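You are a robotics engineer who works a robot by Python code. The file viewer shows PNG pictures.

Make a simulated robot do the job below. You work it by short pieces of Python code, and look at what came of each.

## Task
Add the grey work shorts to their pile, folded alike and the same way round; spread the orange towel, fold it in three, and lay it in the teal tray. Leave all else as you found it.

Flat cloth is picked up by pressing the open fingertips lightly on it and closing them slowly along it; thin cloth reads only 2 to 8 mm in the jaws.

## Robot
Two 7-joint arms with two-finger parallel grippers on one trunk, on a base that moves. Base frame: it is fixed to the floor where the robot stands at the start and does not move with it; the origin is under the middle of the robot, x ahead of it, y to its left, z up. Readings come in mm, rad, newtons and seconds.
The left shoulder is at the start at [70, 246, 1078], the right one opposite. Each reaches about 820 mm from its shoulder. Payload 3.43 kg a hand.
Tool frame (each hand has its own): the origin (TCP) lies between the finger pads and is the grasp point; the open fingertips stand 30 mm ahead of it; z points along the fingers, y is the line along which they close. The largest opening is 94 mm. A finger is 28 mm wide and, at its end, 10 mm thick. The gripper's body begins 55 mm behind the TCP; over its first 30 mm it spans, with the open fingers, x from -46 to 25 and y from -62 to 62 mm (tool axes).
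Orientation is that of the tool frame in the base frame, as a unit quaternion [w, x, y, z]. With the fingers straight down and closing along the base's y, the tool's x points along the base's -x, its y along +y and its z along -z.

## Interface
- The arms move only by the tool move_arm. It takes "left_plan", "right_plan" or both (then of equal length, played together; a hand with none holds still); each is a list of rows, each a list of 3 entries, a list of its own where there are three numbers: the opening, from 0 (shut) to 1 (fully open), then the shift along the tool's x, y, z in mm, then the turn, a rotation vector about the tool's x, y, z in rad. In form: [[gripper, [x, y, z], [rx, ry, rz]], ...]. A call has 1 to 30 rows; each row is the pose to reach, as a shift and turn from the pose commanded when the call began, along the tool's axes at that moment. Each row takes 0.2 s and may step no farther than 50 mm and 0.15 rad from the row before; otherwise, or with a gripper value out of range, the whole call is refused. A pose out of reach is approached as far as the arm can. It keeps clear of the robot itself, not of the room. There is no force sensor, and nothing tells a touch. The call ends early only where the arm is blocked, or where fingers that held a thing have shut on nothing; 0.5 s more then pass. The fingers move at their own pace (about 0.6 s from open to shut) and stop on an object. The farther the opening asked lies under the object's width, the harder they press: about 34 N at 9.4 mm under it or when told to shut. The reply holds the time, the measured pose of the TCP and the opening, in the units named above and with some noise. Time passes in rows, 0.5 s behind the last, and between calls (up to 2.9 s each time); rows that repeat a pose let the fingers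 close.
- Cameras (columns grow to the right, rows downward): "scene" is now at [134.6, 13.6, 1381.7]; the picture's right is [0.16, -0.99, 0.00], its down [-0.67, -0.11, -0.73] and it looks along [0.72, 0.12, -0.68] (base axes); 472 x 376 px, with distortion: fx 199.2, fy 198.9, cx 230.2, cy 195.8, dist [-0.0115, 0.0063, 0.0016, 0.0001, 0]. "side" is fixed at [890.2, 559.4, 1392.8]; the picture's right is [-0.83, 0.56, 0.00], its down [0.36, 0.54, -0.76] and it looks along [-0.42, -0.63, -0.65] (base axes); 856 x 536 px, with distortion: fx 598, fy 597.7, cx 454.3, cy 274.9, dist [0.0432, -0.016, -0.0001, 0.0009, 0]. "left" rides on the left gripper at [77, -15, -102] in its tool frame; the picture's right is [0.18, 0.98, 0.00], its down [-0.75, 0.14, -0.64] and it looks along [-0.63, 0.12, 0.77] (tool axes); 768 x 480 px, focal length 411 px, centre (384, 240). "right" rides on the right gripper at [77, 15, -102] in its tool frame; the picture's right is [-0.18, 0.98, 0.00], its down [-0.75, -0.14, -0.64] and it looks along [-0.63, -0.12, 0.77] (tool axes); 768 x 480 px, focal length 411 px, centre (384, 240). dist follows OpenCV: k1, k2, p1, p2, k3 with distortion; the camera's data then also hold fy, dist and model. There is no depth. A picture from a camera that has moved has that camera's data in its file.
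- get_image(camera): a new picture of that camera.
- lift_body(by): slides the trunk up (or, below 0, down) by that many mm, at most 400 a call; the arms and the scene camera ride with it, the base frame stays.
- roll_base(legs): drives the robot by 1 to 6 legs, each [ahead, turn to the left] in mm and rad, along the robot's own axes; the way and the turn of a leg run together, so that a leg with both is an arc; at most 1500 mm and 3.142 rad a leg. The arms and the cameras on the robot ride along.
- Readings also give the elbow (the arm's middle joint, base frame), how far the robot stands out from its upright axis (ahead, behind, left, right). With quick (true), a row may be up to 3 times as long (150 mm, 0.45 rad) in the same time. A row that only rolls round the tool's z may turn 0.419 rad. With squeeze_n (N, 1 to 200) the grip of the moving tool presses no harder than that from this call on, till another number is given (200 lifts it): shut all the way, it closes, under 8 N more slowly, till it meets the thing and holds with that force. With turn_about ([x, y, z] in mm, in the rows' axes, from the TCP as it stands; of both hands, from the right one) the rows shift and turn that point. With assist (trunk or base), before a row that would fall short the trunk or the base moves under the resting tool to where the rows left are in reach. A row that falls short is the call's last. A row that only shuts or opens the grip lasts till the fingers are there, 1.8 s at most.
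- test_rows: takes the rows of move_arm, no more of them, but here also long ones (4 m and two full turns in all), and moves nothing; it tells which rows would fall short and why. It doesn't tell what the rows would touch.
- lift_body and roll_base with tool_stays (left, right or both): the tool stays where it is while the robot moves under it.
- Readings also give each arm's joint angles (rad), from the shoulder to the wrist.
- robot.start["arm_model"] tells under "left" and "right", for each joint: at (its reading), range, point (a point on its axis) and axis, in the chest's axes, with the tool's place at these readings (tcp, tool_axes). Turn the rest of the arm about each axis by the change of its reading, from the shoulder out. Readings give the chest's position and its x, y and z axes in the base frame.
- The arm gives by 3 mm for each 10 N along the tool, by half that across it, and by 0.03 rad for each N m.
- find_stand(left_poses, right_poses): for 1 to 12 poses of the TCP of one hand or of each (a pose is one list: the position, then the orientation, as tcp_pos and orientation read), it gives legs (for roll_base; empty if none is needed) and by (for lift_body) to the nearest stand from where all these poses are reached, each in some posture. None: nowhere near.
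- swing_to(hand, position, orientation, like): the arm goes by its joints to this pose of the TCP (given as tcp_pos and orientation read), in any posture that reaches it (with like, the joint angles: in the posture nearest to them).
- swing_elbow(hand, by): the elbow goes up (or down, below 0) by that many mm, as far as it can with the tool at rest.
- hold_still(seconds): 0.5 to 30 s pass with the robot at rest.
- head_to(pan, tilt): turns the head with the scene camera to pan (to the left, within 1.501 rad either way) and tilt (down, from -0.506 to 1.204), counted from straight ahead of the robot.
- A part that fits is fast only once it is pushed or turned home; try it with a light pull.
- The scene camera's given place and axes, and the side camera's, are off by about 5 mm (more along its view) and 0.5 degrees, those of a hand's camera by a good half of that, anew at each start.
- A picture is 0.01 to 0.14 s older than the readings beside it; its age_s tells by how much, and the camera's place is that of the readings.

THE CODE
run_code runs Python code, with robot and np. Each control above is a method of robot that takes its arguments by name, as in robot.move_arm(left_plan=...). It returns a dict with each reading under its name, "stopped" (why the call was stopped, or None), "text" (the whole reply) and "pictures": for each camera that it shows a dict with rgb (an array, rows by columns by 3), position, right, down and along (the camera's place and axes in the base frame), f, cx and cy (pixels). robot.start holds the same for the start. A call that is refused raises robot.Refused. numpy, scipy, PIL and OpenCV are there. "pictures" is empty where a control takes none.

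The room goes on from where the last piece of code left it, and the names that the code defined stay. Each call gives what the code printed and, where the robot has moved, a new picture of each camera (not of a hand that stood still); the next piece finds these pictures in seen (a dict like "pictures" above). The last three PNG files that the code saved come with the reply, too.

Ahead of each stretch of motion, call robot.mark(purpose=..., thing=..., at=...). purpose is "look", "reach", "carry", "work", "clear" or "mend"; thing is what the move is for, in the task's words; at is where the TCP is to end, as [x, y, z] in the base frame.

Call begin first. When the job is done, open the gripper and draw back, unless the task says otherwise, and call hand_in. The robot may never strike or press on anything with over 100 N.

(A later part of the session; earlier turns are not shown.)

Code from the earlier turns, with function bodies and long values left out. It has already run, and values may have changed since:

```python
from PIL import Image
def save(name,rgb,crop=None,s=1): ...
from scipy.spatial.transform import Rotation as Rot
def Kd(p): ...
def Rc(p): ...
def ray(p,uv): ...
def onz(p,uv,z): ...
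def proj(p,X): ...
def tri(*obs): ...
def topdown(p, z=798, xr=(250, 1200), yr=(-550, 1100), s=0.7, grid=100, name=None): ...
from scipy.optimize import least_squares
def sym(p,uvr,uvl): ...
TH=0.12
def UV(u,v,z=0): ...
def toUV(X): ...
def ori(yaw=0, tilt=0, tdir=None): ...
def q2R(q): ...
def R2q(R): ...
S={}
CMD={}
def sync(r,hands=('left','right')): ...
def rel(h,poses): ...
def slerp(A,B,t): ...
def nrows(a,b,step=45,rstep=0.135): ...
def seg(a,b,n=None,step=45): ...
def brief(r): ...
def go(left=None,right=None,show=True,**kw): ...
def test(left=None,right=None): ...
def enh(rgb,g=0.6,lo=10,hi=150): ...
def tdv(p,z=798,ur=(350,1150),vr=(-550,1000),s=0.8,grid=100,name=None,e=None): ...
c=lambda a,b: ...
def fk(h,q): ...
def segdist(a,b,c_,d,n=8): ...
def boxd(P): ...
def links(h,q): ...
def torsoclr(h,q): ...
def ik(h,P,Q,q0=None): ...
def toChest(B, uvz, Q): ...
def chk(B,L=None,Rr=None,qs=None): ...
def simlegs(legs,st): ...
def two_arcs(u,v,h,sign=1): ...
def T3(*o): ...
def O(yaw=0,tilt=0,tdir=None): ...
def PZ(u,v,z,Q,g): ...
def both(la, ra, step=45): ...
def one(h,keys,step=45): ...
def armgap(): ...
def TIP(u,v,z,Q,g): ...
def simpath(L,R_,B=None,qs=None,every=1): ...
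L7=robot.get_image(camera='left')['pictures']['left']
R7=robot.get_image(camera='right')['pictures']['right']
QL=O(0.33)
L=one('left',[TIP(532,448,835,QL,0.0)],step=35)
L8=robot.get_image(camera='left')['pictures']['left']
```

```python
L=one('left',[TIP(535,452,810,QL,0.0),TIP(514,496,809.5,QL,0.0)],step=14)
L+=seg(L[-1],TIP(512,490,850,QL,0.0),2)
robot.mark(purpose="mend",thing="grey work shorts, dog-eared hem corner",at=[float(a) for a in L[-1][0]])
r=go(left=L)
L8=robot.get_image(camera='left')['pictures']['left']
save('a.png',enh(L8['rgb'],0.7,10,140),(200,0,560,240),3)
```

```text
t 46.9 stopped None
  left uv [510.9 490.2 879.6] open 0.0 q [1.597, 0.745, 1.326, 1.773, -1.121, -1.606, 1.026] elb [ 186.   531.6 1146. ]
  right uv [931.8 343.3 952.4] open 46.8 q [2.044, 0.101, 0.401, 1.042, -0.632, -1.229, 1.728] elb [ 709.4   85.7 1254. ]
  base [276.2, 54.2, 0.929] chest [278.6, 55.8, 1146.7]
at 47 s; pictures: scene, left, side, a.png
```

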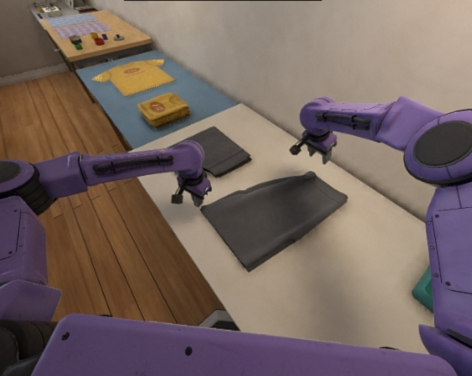

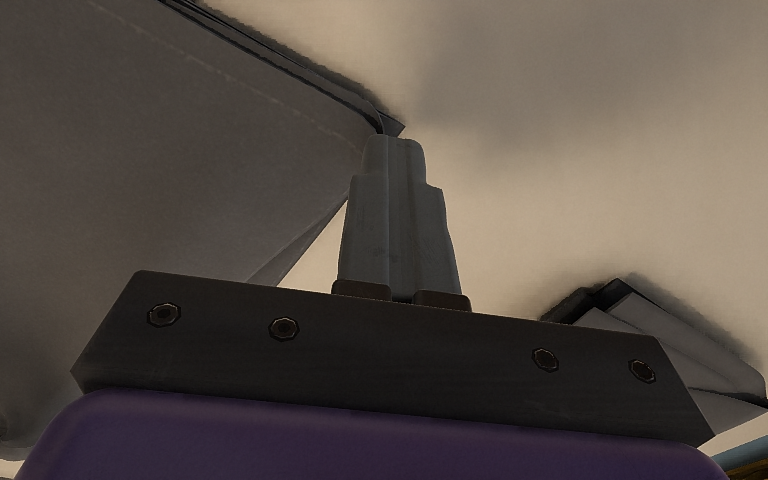

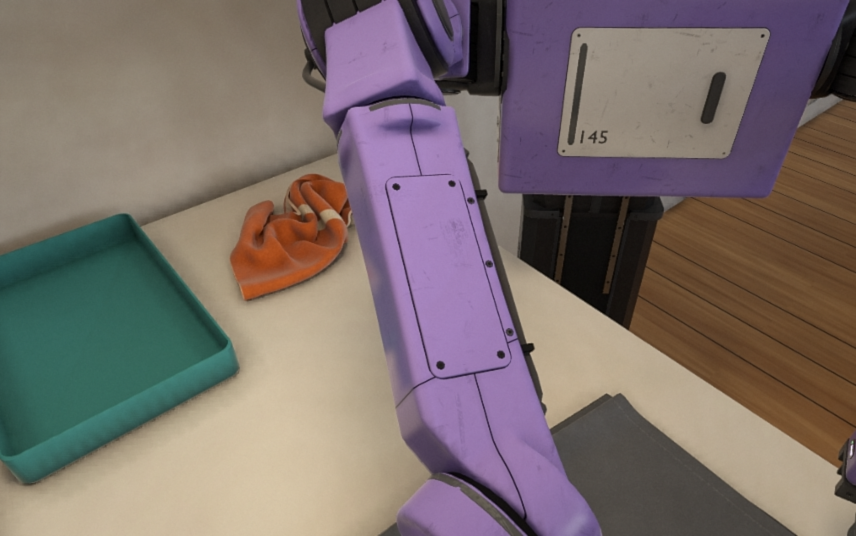

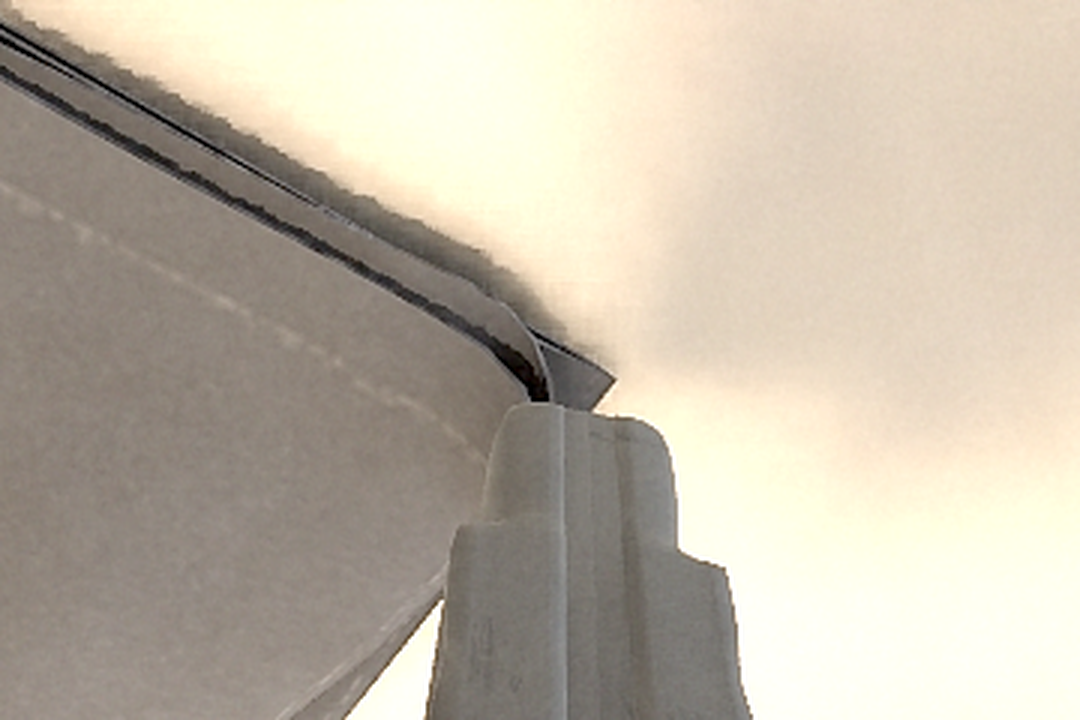

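```python
def curB():
    c_=S['chest position'];return (c_[0],c_[1],S['robot x, y, heading'][2],c_[2])
def Bt(u,v,h,z=None):
    p=UV(u,v);return (p[0],p[1],h+TH,S['chest position'][2] if z is None else z)
def ride(pose,Bfrom,Bto):
    P,Q=toChest(Bfrom,pose[0],pose[1]);Rz=Rot.from_euler('z',Bto[2])
    return (Rz.apply(P)+[Bto[0],Bto[1],Bto[3]],Rz*Q,pose[2])
hp=np.pi/2
def QB(side,flip=0,lean=0.25):
    # closing along u; flip>0 leans fingertips toward +u
    return Rot.from_rotvec(UV(0,-1)*flip)*O(-hp*side,lean)
BB=Bt(350,390,-0.15)
gl=TIP(953,338,803,QB(1),0.6);gr=TIP(953,203,803,QB(-1),0.6)
qs=simpath([gl],[gr],BB)
qs=simpath([TIP(760,338,1020,QB(1,0.2),0)],[TIP(760,203,1020,QB(-1,0.2),0)],BB,qs)
BB2=Bt(130,423,-0.15)
qs=simpath([TIP(760,338,1020,QB(1,0.2),0)],[TIP(760,203,1020,QB(-1,0.2),0)],BB2,qs)
qs=simpath([TIP(455,338,830,QB(1,0.7),0)],[TIP(455,203,830,QB(-1,0.7),0)],BB2,qs)
print(toUV(S['chest position']))
```

```text
0 l [ 603.   46. -315.] e0 clr117 cam457 q[ 1.3  0.3  1.6  1.1 -1.2 -1.4 -0.3] | r [ 625. -102. -315.] e0 clr115 cam510 q[ 1.6  0.3  1.1  0.9 -0.6 -1.3 -0.9] gap 177
0 l [406.  16. -98.] e0 clr140 cam240 q[ 1.9  0.6  1.6  2.1 -1.  -1.6  0.6] | r [ 429. -132.  -98.] e0 clr164 cam302 q[ 2.2  1.   1.1  2.2 -0.8 -1.4 -0.3] gap 177
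0 l [629.  17. -98.] e0 clr115 cam463 q[ 1.7  0.3  1.6  1.2 -1.  -1.6 -0.1] | r [ 651. -132.  -98.] e0 clr129 cam520 q[ 1.9  0.5  1.3  1.1 -0.7 -1.5 -0.7] gap 177
0 l [ 314.  -31. -294.] e1 clr70 cam137 q[ 1.4  0.2  1.1  2.3 -2.  -2.   1.4] | r [ 337. -179. -294.] e39 clr170 cam223 q[ 0.3  1.4  2.1  2.5 -2.6 -0.8 -0.2] gap 190
[ 283.3   22.  1146.7]
at 47 s; pictures: none, as the robot has not moved
```

```python
st=S['robot x, y, heading'];T=np.array(BB[:3])
def f(q): return (simlegs([[q[0],TH+1.5-st[2]],[q[1],0],[130,T[2]-(TH+1.5)]],st)-T)[:2]
s=least_squares(f,[-100,350]);legs=[[float(s.x[0]),float(TH+1.5-st[2])],[float(s.x[1]),0.0],[130.0,float(T[2]-(TH+1.5))]];print(legs)
# column clearance along the way
cur=np.array(st);mx=0
for a,t_ in legs:
    for k in range(10):
        cur=simlegs([[a/10,t_/10]],cur);u,v,_=toUV([cur[0],cur[1],0]);h=cur[2]-TH
        mx=max(mx,max(u+x*np.cos(h)-y*np.sin(h) for x in(-45,-200) for y in(-135,135)))
    print(round(u),round(v),round(h,2))
print('column max u',mx)
hl=ride(TIP(925,345,905,QB(1),0.6),BB,curB());hr=ride(TIP(925,195,905,QB(-1),0.6),BB,curB())
L,R_=both([hl],[hr]);print(len(L))
qs=simpath(L,R_,every=3);t=test(L,R_)
```

```text
[[-126.57006892182719, 0.6910000000000001], [411.4257084118251, 0.0], [130.0, -1.6500000000000001]]
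230 -93 1.5
260 318 1.5
350 390 -0.15
column max u 391.07864911650074
19
0 l [ 501.  152. -264.] e0 clr150 cam305 q[ 1.6  0.7  1.3  1.8 -1.1 -1.6  1. ] | r [ 676. -241. -196.] e0 clr104 cam481 q[ 2.1  0.1  0.4  1.1 -0.7 -1.2  1.6] gap 358
3 l [ 513.  135. -255.] e0 clr147 cam320 q[ 1.6  0.7  1.4  1.7 -1.1 -1.6  0.8] | r [ 663. -220. -198.] e0 clr112 cam443 q[ 2.1  0.2  0.5  1.3 -0.9 -1.   1.3] gap 338
6 l [ 525.  117. -247.] e0 clr144 cam337 q[ 1.6  0.7  1.4  1.7 -1.1 -1.6  0.7] | r [ 650. -199. -201.] e0 clr121 cam421 q[ 2.1  0.4  0.6  1.4 -0.9 -1.   0.9] gap 327
9 l [ 537.  100. -238.] e0 clr141 cam356 q[ 1.5  0.6  1.5  1.6 -1.1 -1.6  0.5] | r [ 637. -178. -204.] e0 clr129 cam417 q[ 2.1  0.5  0.8  1.4 -0.9 -1.   0.5] gap 302
12 l [ 550.   83. -230.] e0 clr137 cam377 q[ 1.5  0.6  1.5  1.5 -1.1 -1.6  0.3] | r [ 624. -157. -207.] e0 clr134 cam430 q[ 2.   0.5  0.9  1.4 -0.9 -1.1  0.1] gap 267
15 l [ 562.   66. -221.] e0 clr133 cam399 q[ 1.5  0.5  1.6  1.5 -1.1 -1.6  0.1] | r [ 612. -135. -210.] e0 clr134 cam453 q[ 1.9  0.5  1.   1.3 -0.7 -1.2 -0.3] gap 230
18 l [ 574.   49. -213.] e0 clr129 cam423 q[ 1.5  0.4  1.6  1.4 -1.1 -1.6 -0. ] | r [ 599. -114. -213.] e0 clr130 cam481 q[ 1.8  0.5  1.1  1.2 -0.6 -1.4 -0.7] gap 192
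every row is in reach
at 47 s; pictures: scene, side
```

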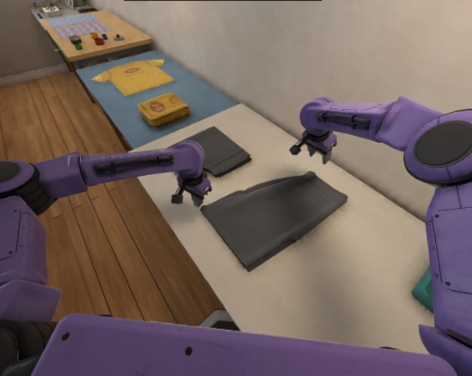

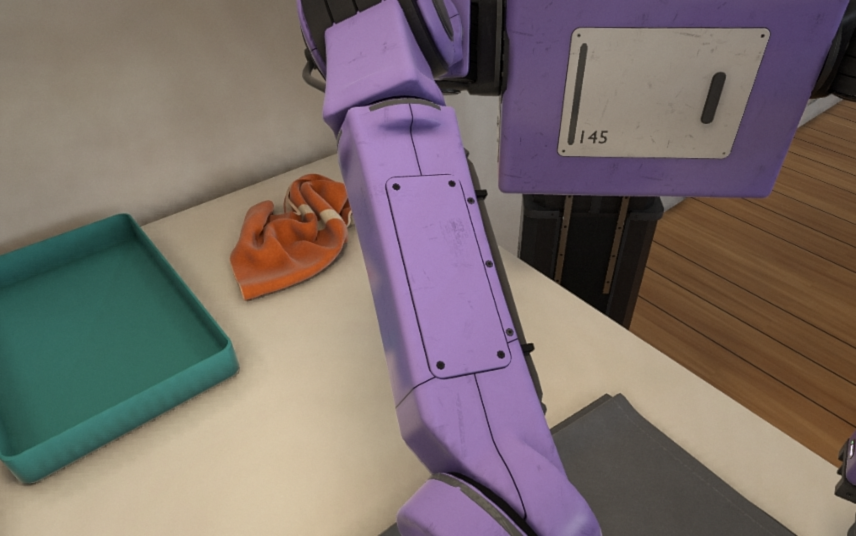

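```python
def route(T,hmid,last):
    st=S['robot x, y, heading'];T=np.array(T[:3])
    f=lambda q:(simlegs([[q[0],TH+hmid-st[2]],[q[1],0],[last,T[2]-(TH+hmid)]],st)-T)[:2]
    s=least_squares(f,[-100,350]);return [[float(s.x[0]),float(TH+hmid-st[2])],[float(s.x[1]),0.0],[float(last),float(T[2]-(TH+hmid))]]
def colchk(legs):
    cur=np.array(S['robot x, y, heading']);mx=0
    for a,t_ in legs:
        for k in range(10):
            cur=simlegs([[a/10,t_/10]],cur);u,v,_=toUV([cur[0],cur[1],0]);h=cur[2]-TH
            mx=max(mx,max(u+x*np.cos(h)-y*np.sin(h) for x in(-45,-200) for y in(-135,135)))
        print(round(u),round(v),round(h,2))
    print('column max u',round(mx));return mx
legs=route(BB,1.5,190);print(legs);mx=colchk(legs)
if mx<365:
    robot.mark(purpose="reach",thing="grey work shorts, waistband",at=[float(a) for a in UV(953,270,833)])
    r=go(L,R_,show=False)
    r=robot.roll_base(legs=legs);sync(r);brief(r)
```

```text
[[-244.77599587150797, 0.6910000000000001], [484.19719384442635, 0.0], [190.0, -1.6500000000000001]]
184 -199 1.5
218 284 1.5
350 390 -0.15
column max u 349
t 60.1 stopped None
  left uv [923.  360.8 934. ] open 56.5 q [1.485, 0.445, 1.609, 1.374, -1.049, -1.6, -0.031] elb [ 733.2  684.2 1125. ]
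  right uv [926.5 196.2 934.4] open 55.8 q [1.803, 0.447, 1.103, 1.236, -0.613, -1.4, -0.702] elb [ 637.4   -1.3 1197. ]
  base [296.1, 424.6, -0.014] chest [298.7, 427.7, 1147.2]
at 60 s; pictures: scene, right, left, side
```

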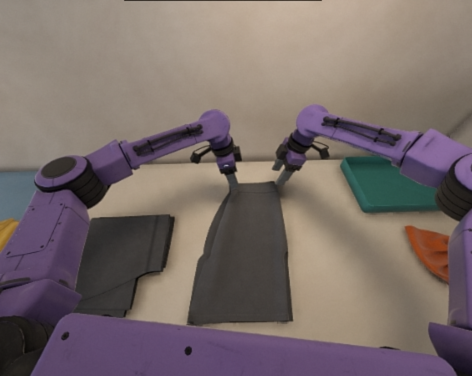

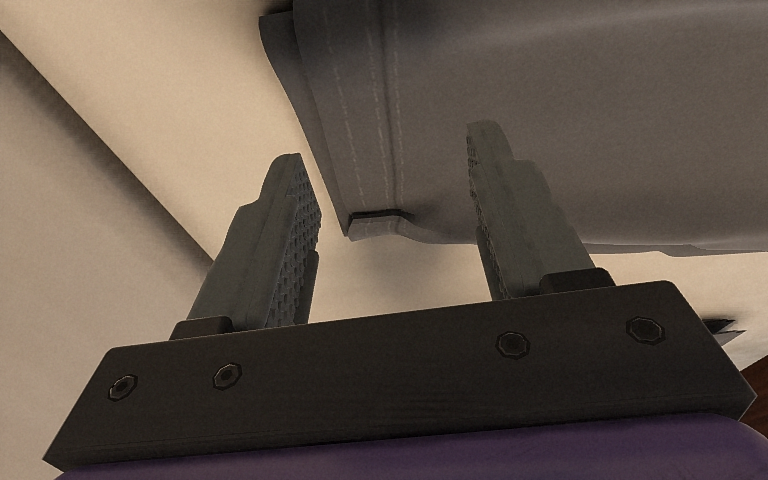

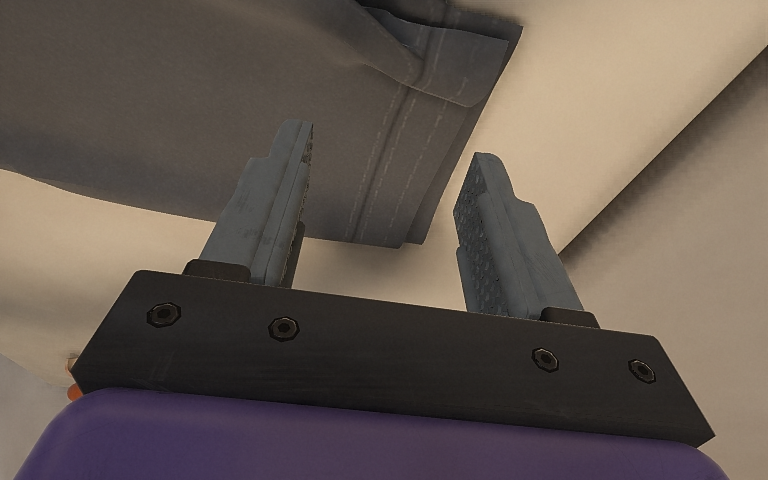

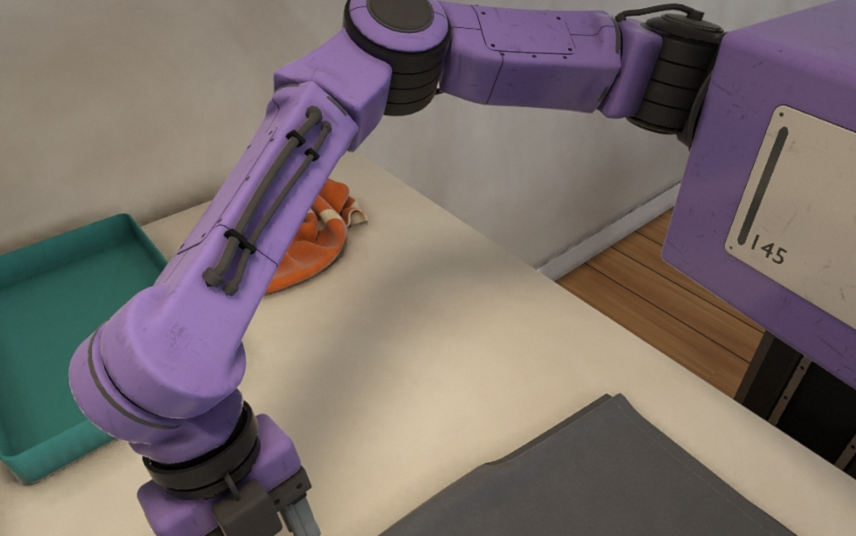

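```python
R9=seen['right'];L9=seen['left'];SC9=seen['scene']
save('a.png',enh(L9['rgb'],0.7,10,150),(300,0,560,260),4)
save('b.png',enh(R9['rgb'],0.7,10,150),(240,0,500,260),4)
a=tdv(L9,806,(850,1030),(130,420),2.4,25,None,(0.8,10,170));b=tdv(R9,806,(850,1030),(130,420),2.4,25,None,(0.8,10,170))
Image.fromarray(np.vstack([a,b])).save('c.png')
print('low corner L',toUV(onz(L9,(523,27),803)),'top corner',T3((L9,(509,42)),(R9,(349,240))),'bulb',T3((L9,(474,104)),(R9,(352,220))))
print('fold end',T3((L9,(423,244)),(R9,(260,17))),T3((L9,(403,247)),(R9,(294,14))))
```

```text
low corner L [986. 370. 803.] top corner (array([977.8, 365.9, 812.2]), [1.4, 1.4]) bulb (array([969.8, 333.2, 819. ]), [3.5, 3.5])
fold end (array([982.2, 184.9, 807.1]), [4.2, 4.2]) (array([964.6, 184. , 812.9]), [4.6, 4.6])
at 60 s; pictures: a.png, b.png, c.png
```

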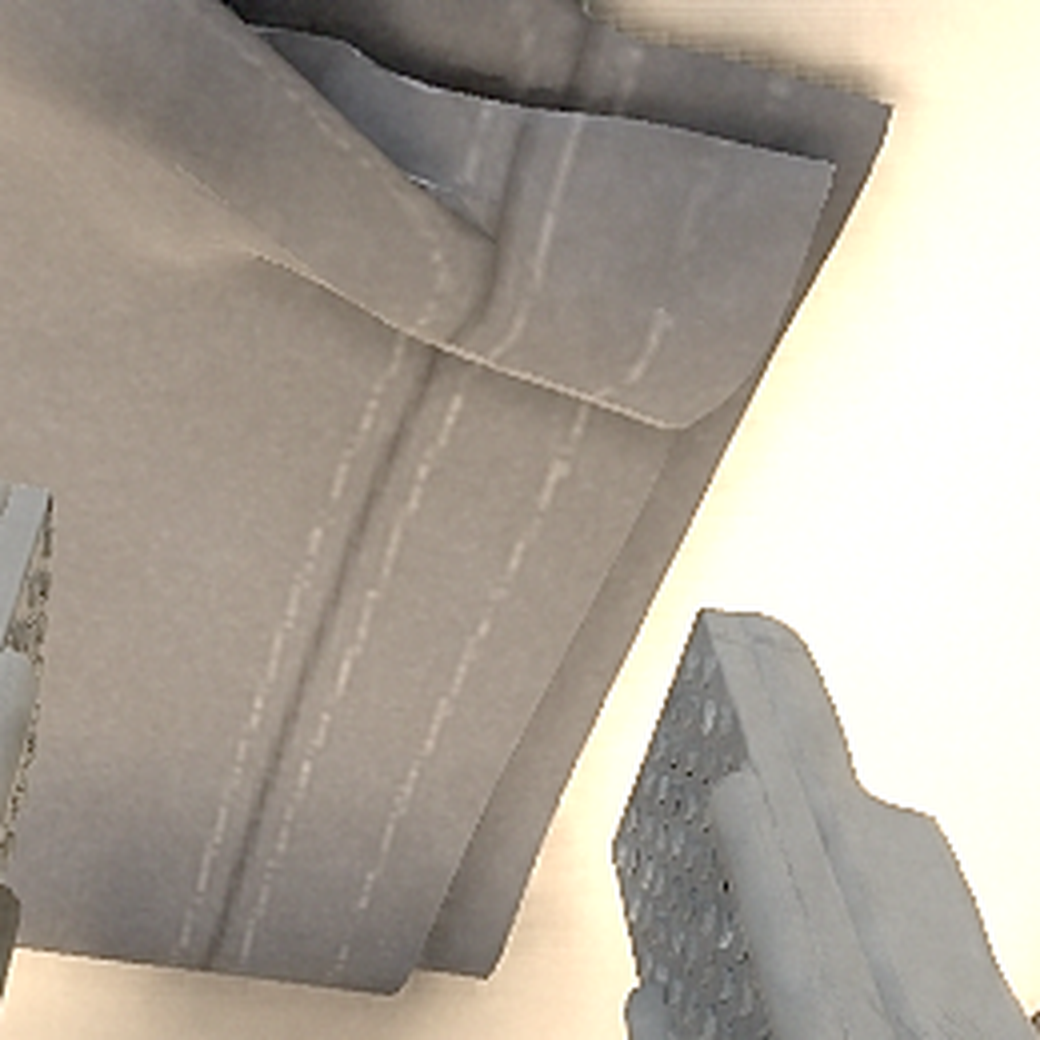

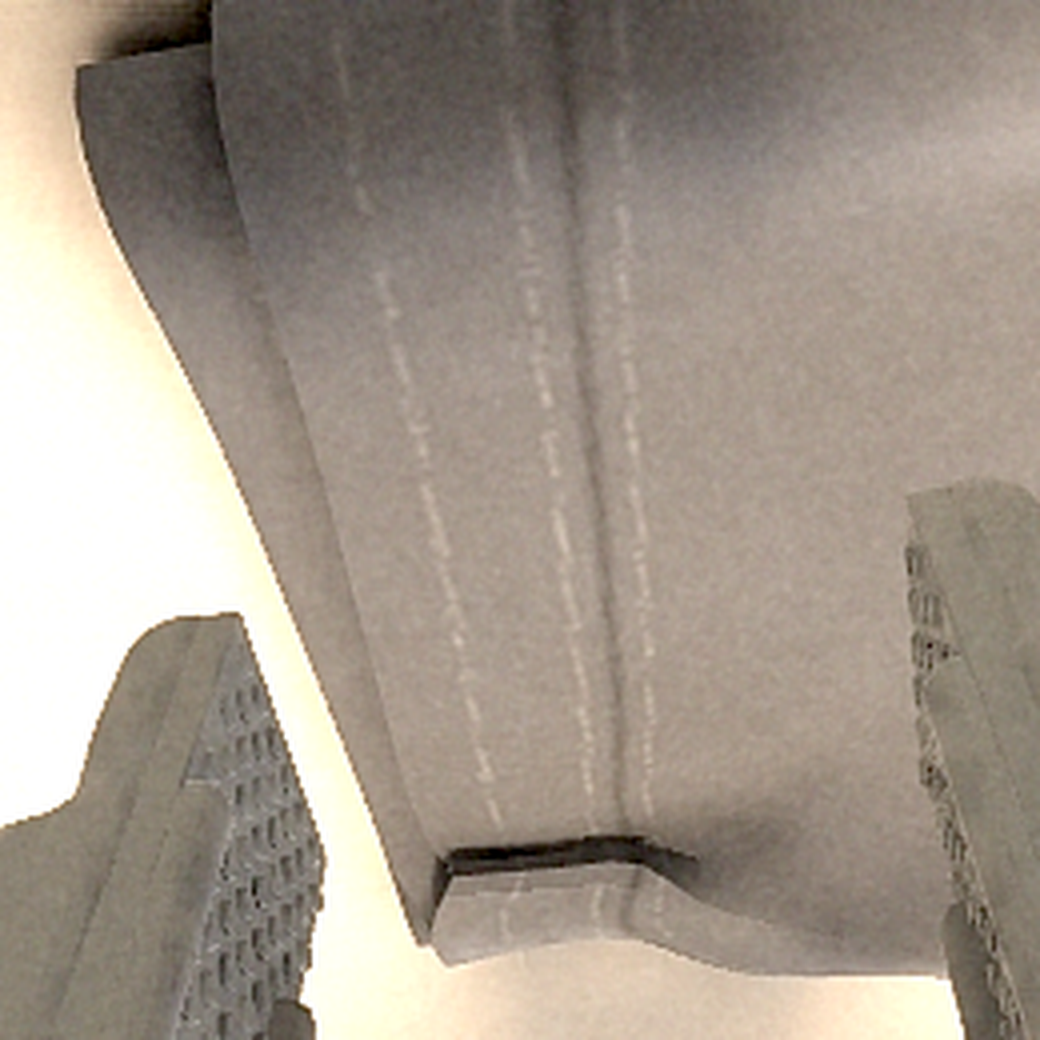

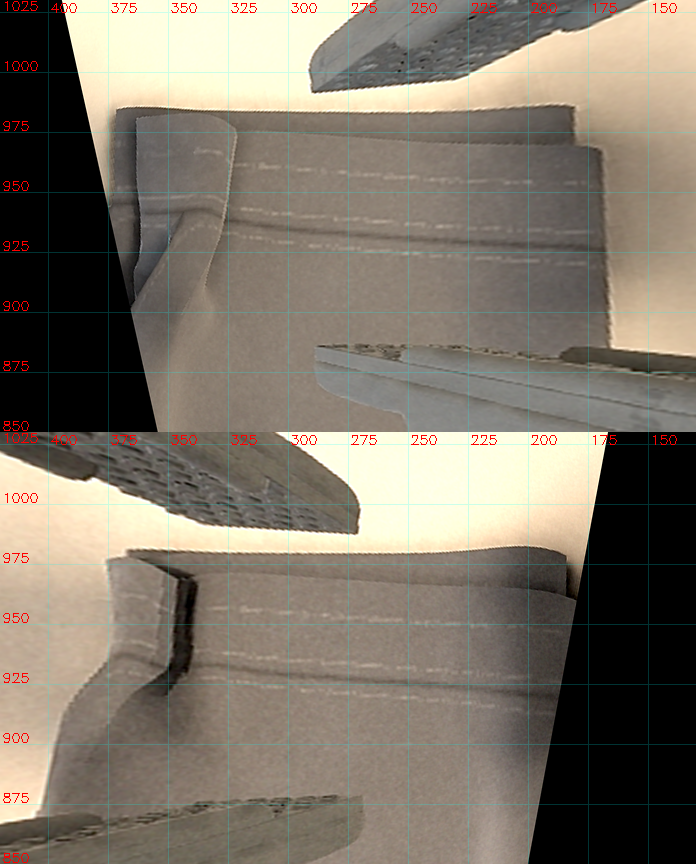

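```python
QL=QB(1,-0.11,0.27);QR=QB(-1,-0.11,0.27)
la=[TIP(960,314,835,QL,0.62),TIP(961,313,810,QL,0.62),TIP(961,313,804,QL,0.62)]
ra=[TIP(959,203,835,QR,0.62),TIP(960,204,810,QR,0.62),TIP(960,204,804,QR,0.62)]
L,R_=both(la,ra,step=30)
t=robot.test_rows(left_plan=rel('left',L),right_plan=rel('right',R_));print(t['text'])
if t['text'].startswith('every'):
    robot.mark(purpose="reach",thing="grey work shorts, waistband",at=[float(a) for a in L[-1][0]])
    r=go(L,R_);print('gap',armgap(),'cmd',toUV(CMD['left'][0]),toUV(CMD['right'][0]))
```

```text
every row is in reach
t 61.6 stopped None
  left uv [964.  320.4 836.4] open 59.8 q [1.321, 0.087, 1.625, 0.724, -1.037, -1.538, -0.391] elb [ 728.9  581.9 1078. ]
  right uv [962.9 195.1 836.3] open 59.0 q [1.501, 0.154, 1.108, 0.618, -0.468, -1.518, -0.916] elb [ 668.2   78.6 1114. ]
  base [296.1, 424.6, -0.014] chest [296.8, 427.3, 1147.7]
gap 155.652625402499 cmd [964.2 321.  832.7] [963.2 196.  832.7]
at 62 s; pictures: scene, right, left, side
```

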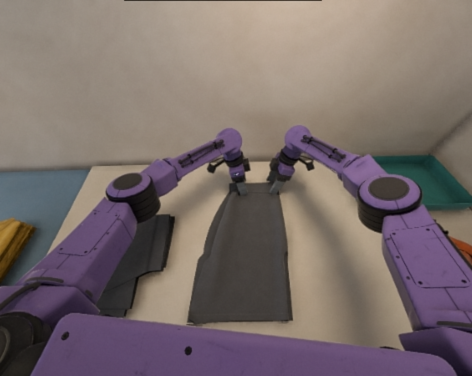

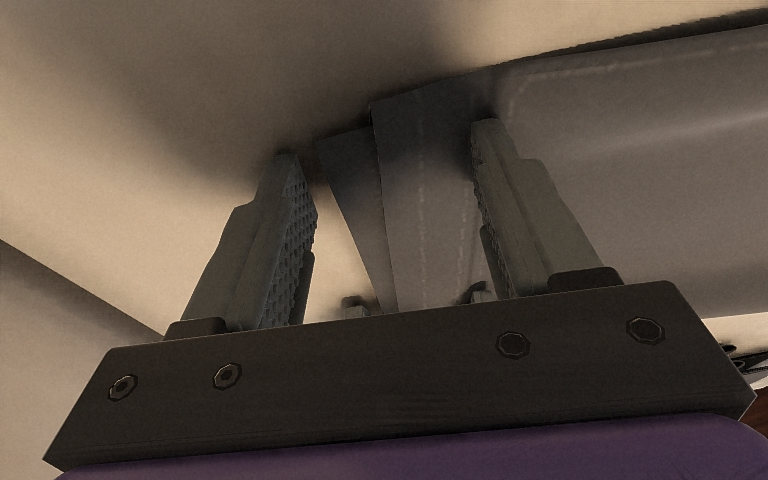

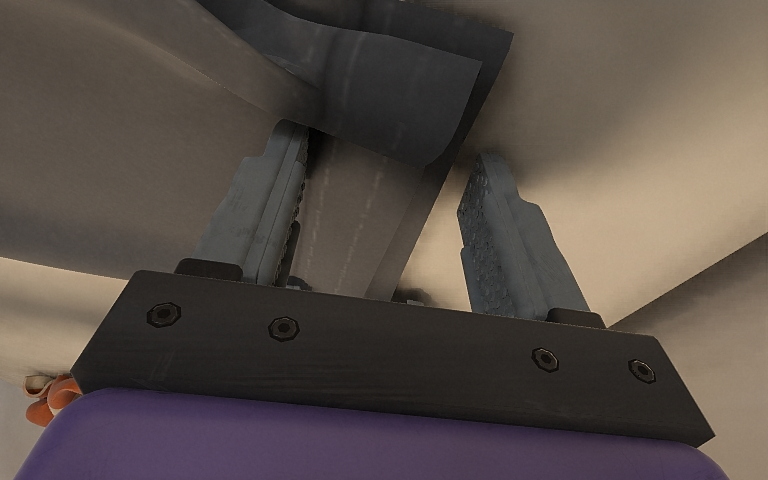

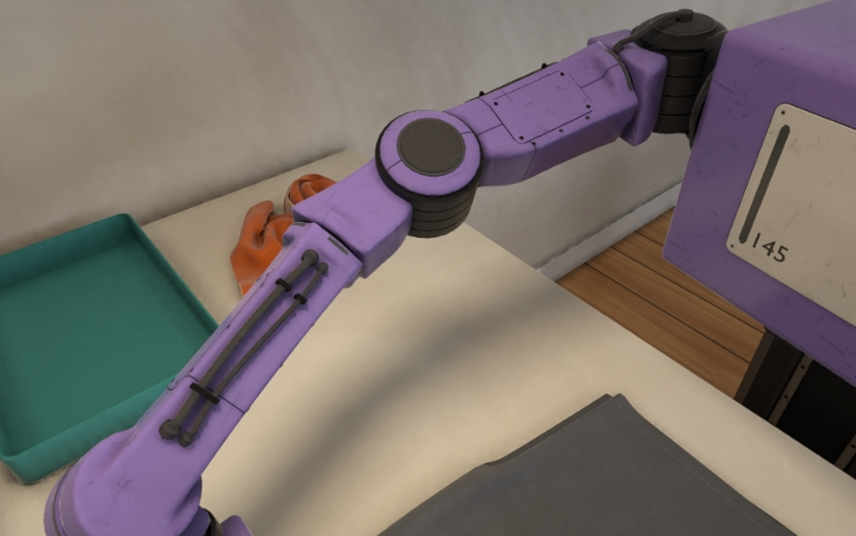

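```python
L=seg(TIP(961,313,804,QL,0.62),TIP(939,313,805.5,QL,0.0),8);L+=[L[-1]]*2
R_=seg(TIP(960,204,804,QR,0.62),TIP(938,204,805.5,QR,0.0),8);R_+=[R_[-1]]*2
robot.mark(purpose="reach",thing="grey work shorts, pinch the waistband",at=[float(a) for a in L[-1][0]])
r=go(L,R_)
```

```text
t 63.8 stopped None
  left uv [942.7 320.1 838.5] open 8.6 q [1.33, 0.18, 1.592, 0.922, -1.042, -1.51, -0.293] elb [ 732.   607.7 1079. ]
  right uv [941.7 196.1 836.8] open 8.6 q [1.566, 0.264, 1.072, 0.862, -0.51, -1.422, -0.859] elb [ 661.4   47.2 1132. ]
  base [296.1, 424.6, -0.014] chest [297.9, 427.3, 1147.3]
at 64 s; pictures: scene, right, left, side
```

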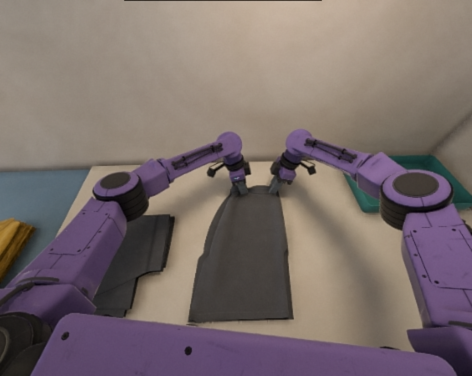

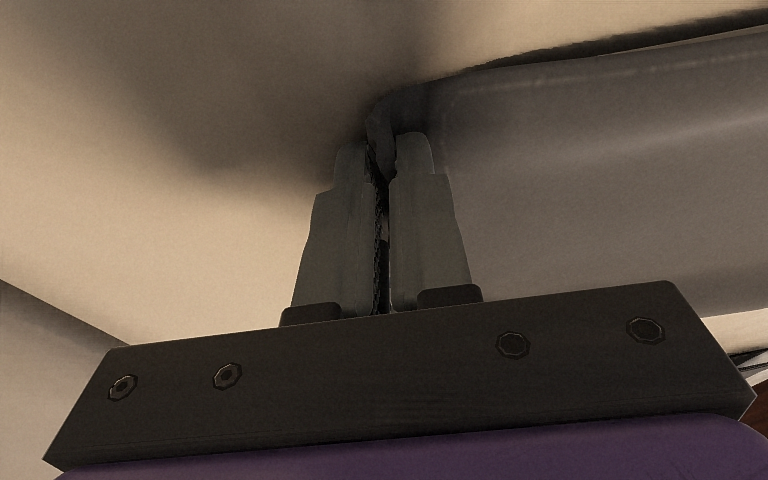

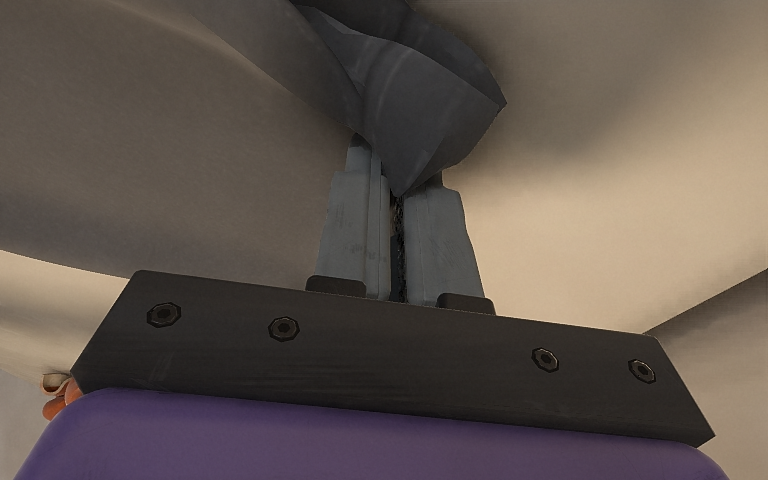

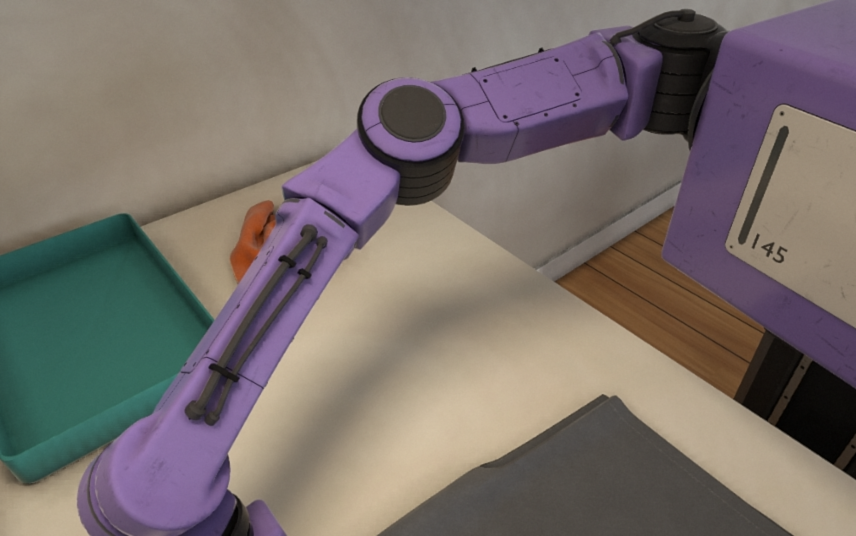

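```python
def pair(u,z,dv,flip,g=0.0,lean=0.27): return TIP(u,313+dv,z,QB(1,flip,lean),g),TIP(u-1,204+dv,z,QB(-1,flip,lean),g)
ks=[pair(934,835,0,-0.11),pair(922,875,-2,-0.11),pair(890,935,-6,-0.1),pair(845,987,-10,-0.05)]
L,R_=both([k[0] for k in ks],[k[1] for k in ks],step=32)
robot.mark(purpose="work",thing="grey work shorts, fold waist over legs",at=[float(a) for a in UV(490,277,850)])
r=go(L,R_)
```

```text
t 66.1 stopped None
  left uv [ 846.6  310.5 1015.5] open 7.9 q [1.634, 0.412, 1.635, 1.569, -0.88, -1.689, 0.241] elb [ 736.1  674.7 1167. ]
  right uv [ 845.7  185.7 1015.2] open 5.0 q [2.053, 0.684, 1.086, 1.63, -0.518, -1.501, -0.497] elb [ 581.6  -55.  1247. ]
  base [296.1, 424.6, -0.014] chest [299.4, 427.1, 1147.2]
at 66 s; pictures: scene, right, left, side
```

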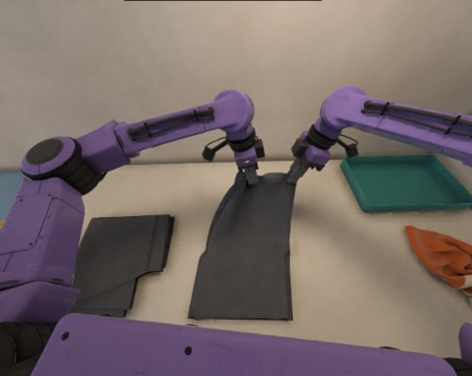

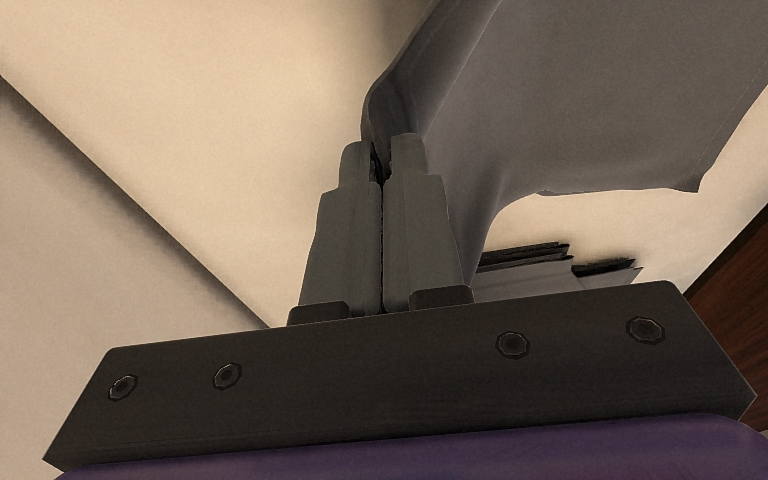

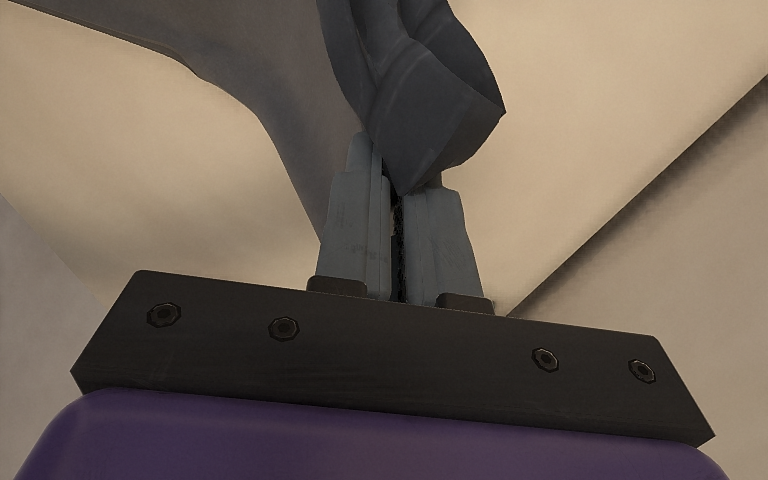

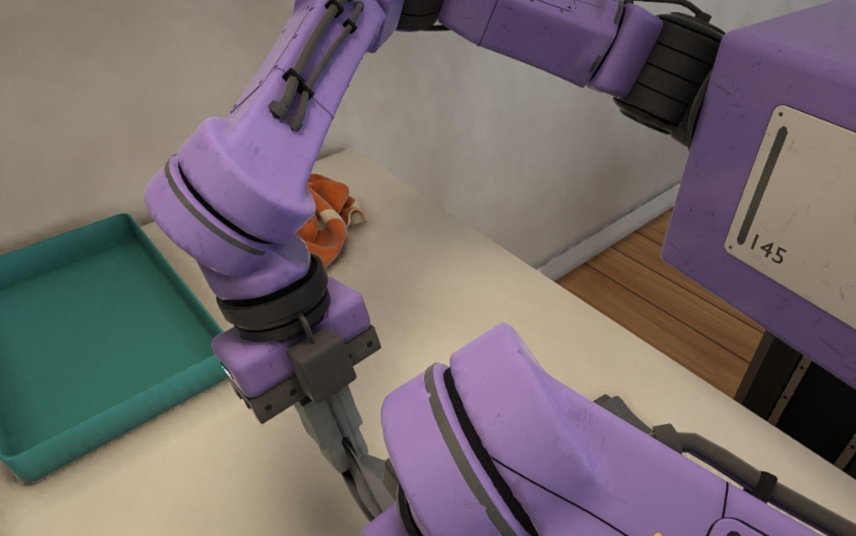

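```python
r=robot.roll_base(legs=[[-260,0]]);sync(r);brief(r)
```

```text
t 68.8 stopped None
  left uv [ 585.7  344.1 1015.1] open 7.9 q [1.634, 0.412, 1.635, 1.567, -0.878, -1.689, 0.239] elb [ 475.2  708.2 1167. ]
  right uv [ 584.2  219.  1014.9] open 5.0 q [2.053, 0.682, 1.086, 1.628, -0.518, -1.501, -0.497] elb [ 318.9  -20.3 1247. ]
  base [35.4, 431.1, -0.019] chest [36.1, 430.7, 1147.2]
at 69 s; pictures: scene, right, left, side
```

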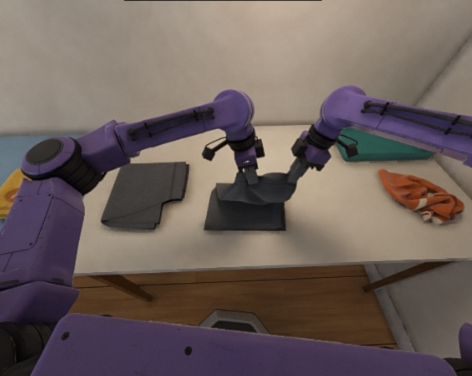

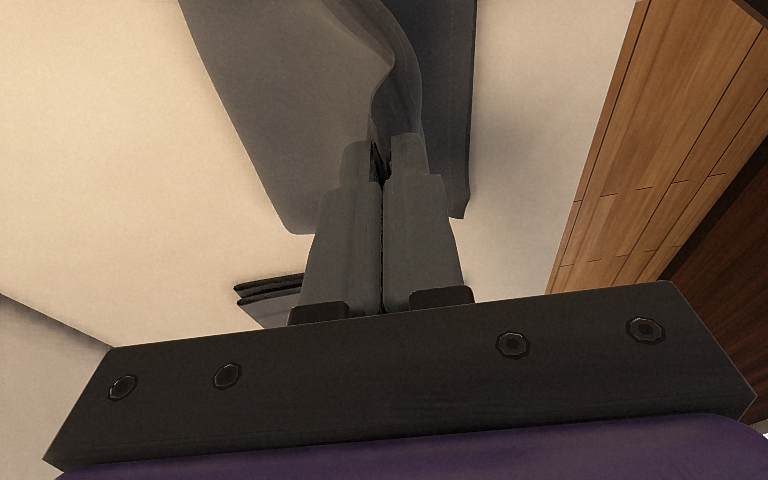

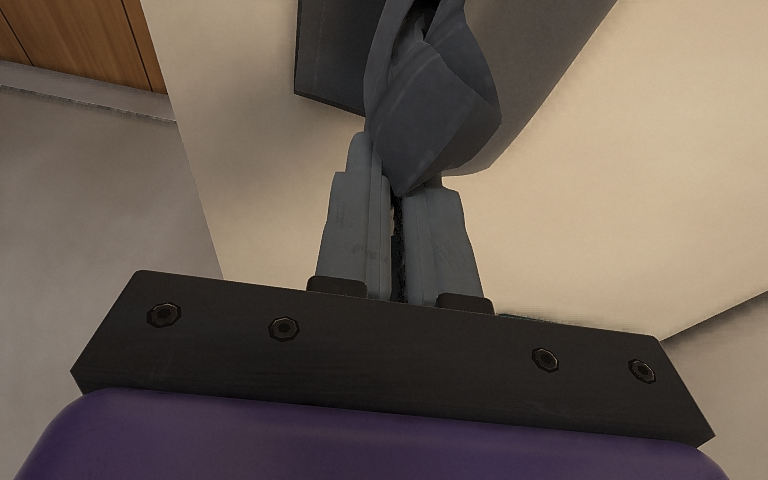

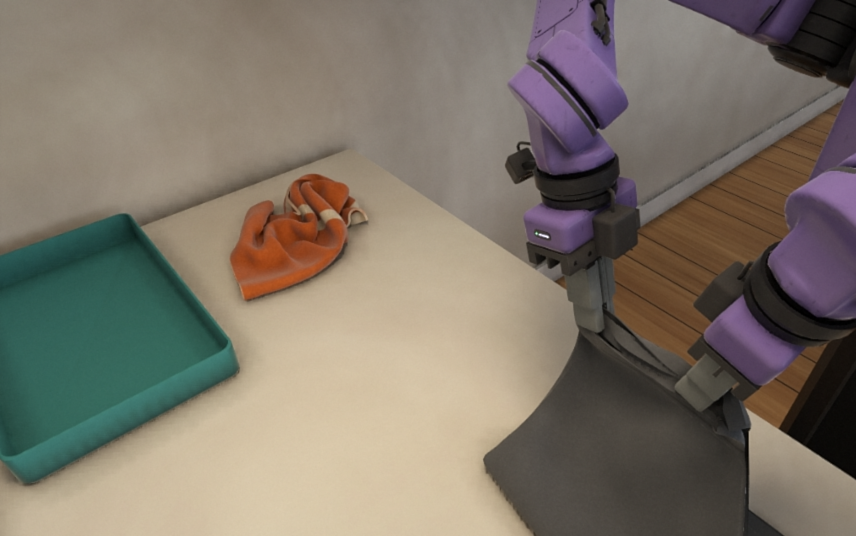

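```python
R10=seen['right'];L10=seen['left'];SC10=seen['scene'];sd10=seen['side']
save('a.png',enh(sd10['rgb'],0.7,10,150),(540,270,790,536),4)
save('b.png',enh(SC10['rgb'],0.7,10,150),(190,150,320,245),9)
save('c.png',enh(L10['rgb'],0.7,10,130),(280,0,560,230),4)
print('hem L',toUV(onz(R10,(463,218),804)),toUV(onz(SC10,(204,229),802)),'hem R',toUV(onz(L10,(294,94),804)),toUV(onz(SC10,(285,230),802)))
print('fold R',toUV(onz(sd10,(485,462),812)),'fold L',toUV(onz(R10,(292,232),812)))
```

```text
hem L [520.7 513.9 804. ] [523.6 493.9 802. ] hem R [510.3 219.4 804. ] [509.4 212.2 802. ]
fold R [687.2 195.3 812. ] fold L [712.9 468.  812. ]
at 69 s; pictures: a.png, b.png, c.png
```

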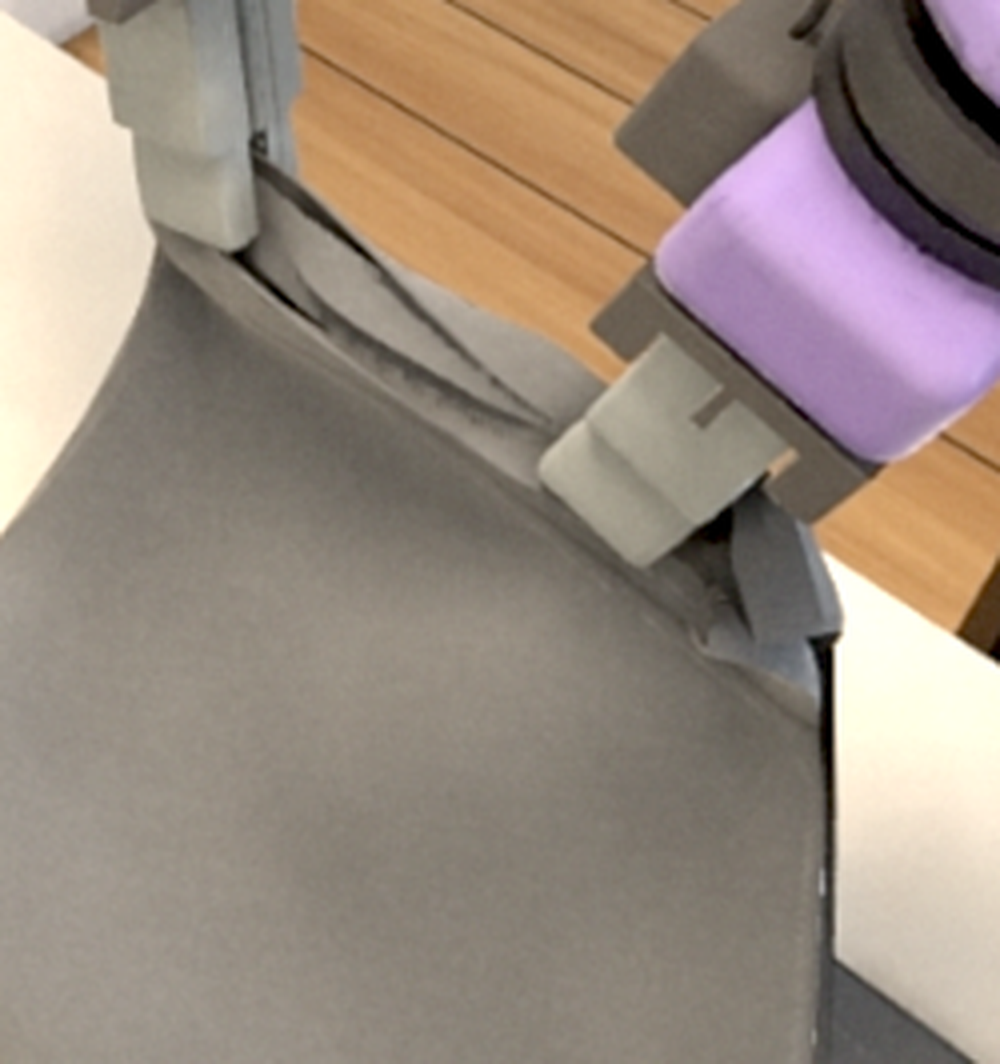

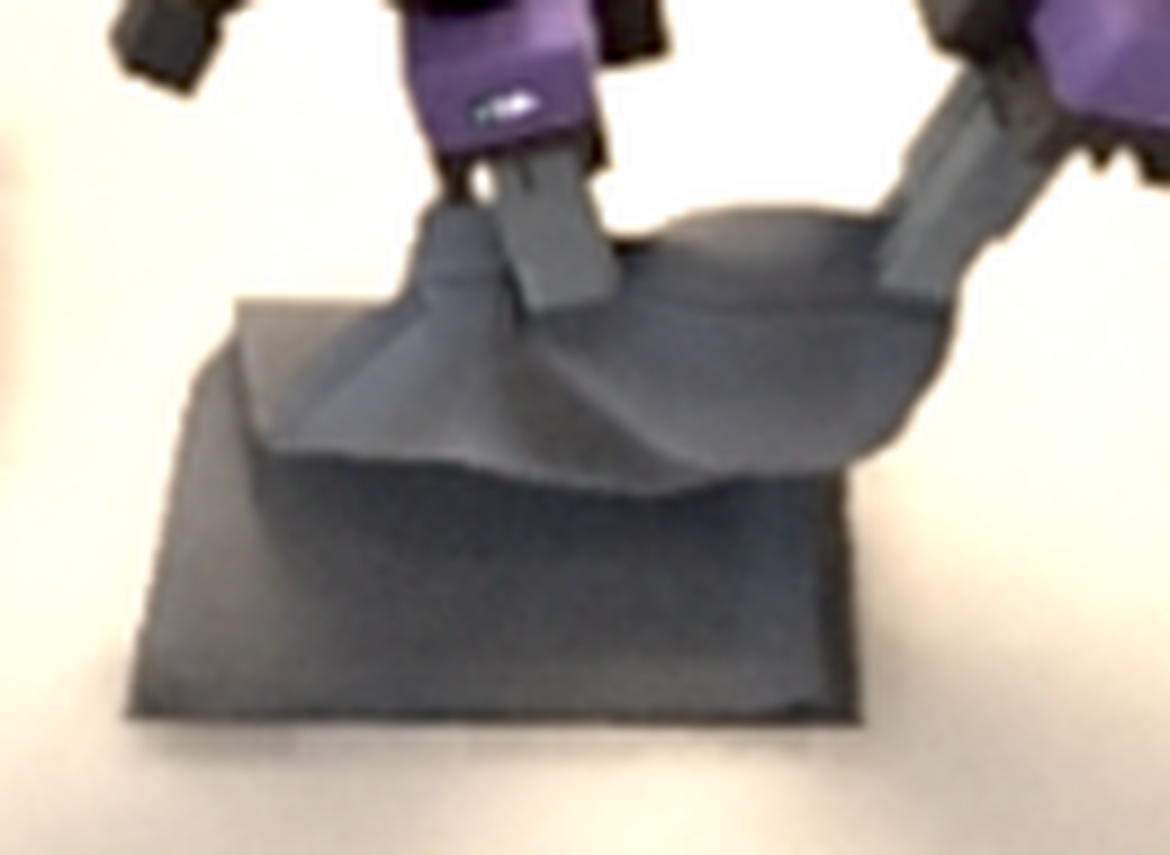

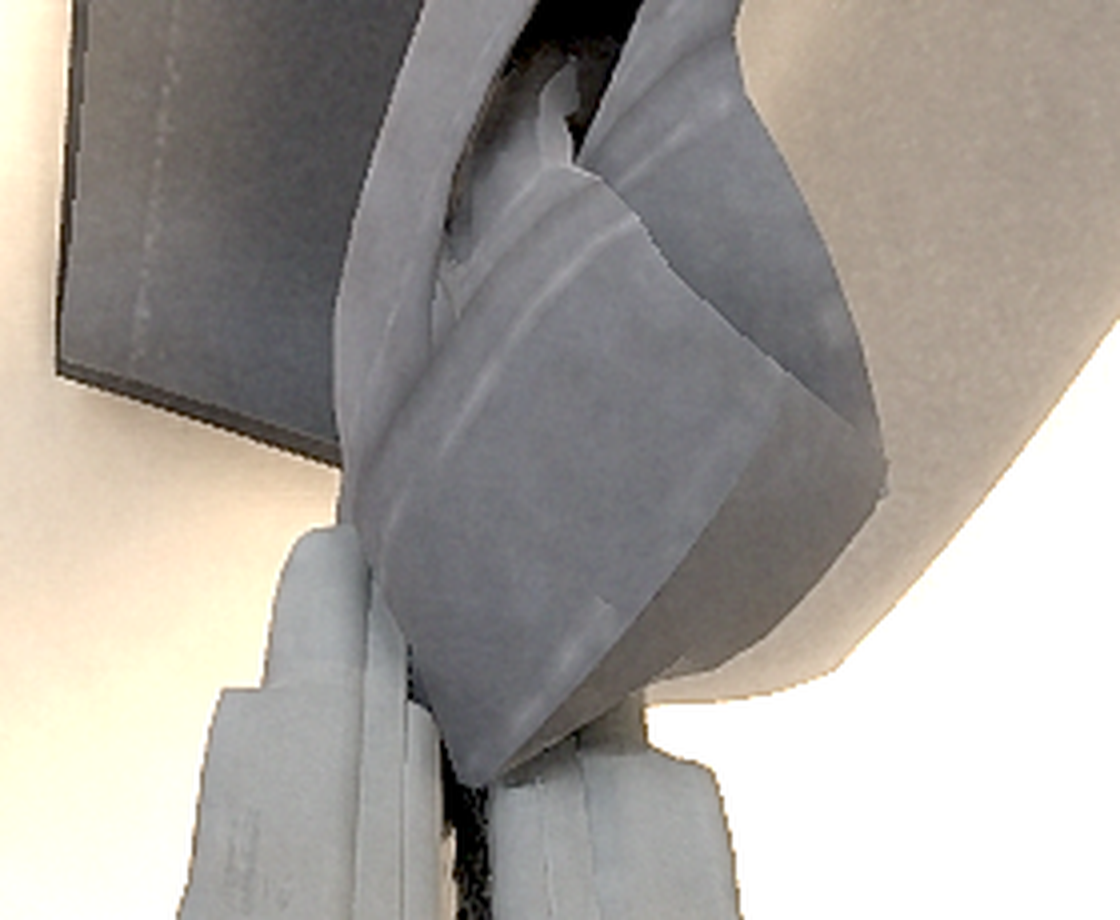

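```python
def pair2(u,z,flip,g=0.0,lean=0.27,du=4): return TIP(u+du,335,z,QB(1,flip,lean),g),TIP(u-du,226,z,QB(-1,flip,lean),g)
ks=[pair2(535,935,0.25),pair2(500,878,0.5),pair2(486,835,0.68)]
L,R_=both([k[0] for k in ks],[k[1] for k in ks],step=30)
t=robot.test_rows(left_plan=rel('left',L),right_plan=rel('right',R_));print(t['text'])
if t['text'].startswith('every'):
    r=go(L,R_);print(armgap())
```

```text
every row is in reach
t 71.1 stopped None
  left uv [470.6 343.  858.5] open 7.6 q [1.442, 0.346, 1.19, 2.175, -2.15, -1.681, 1.049] elb [ 474.3  692.2 1100. ]
  right uv [462.8 218.5 857.3] open 5.0 q [1.724, 1.178, 0.822, 2.452, -2.555, -0.878, 0.239] elb [ 218.  -104.9 1148. ]
  base [35.4, 431.1, -0.019] chest [35.0, 430.7, 1147.6]
154.48332934885985
at 71 s; pictures: scene, right, left, side
```

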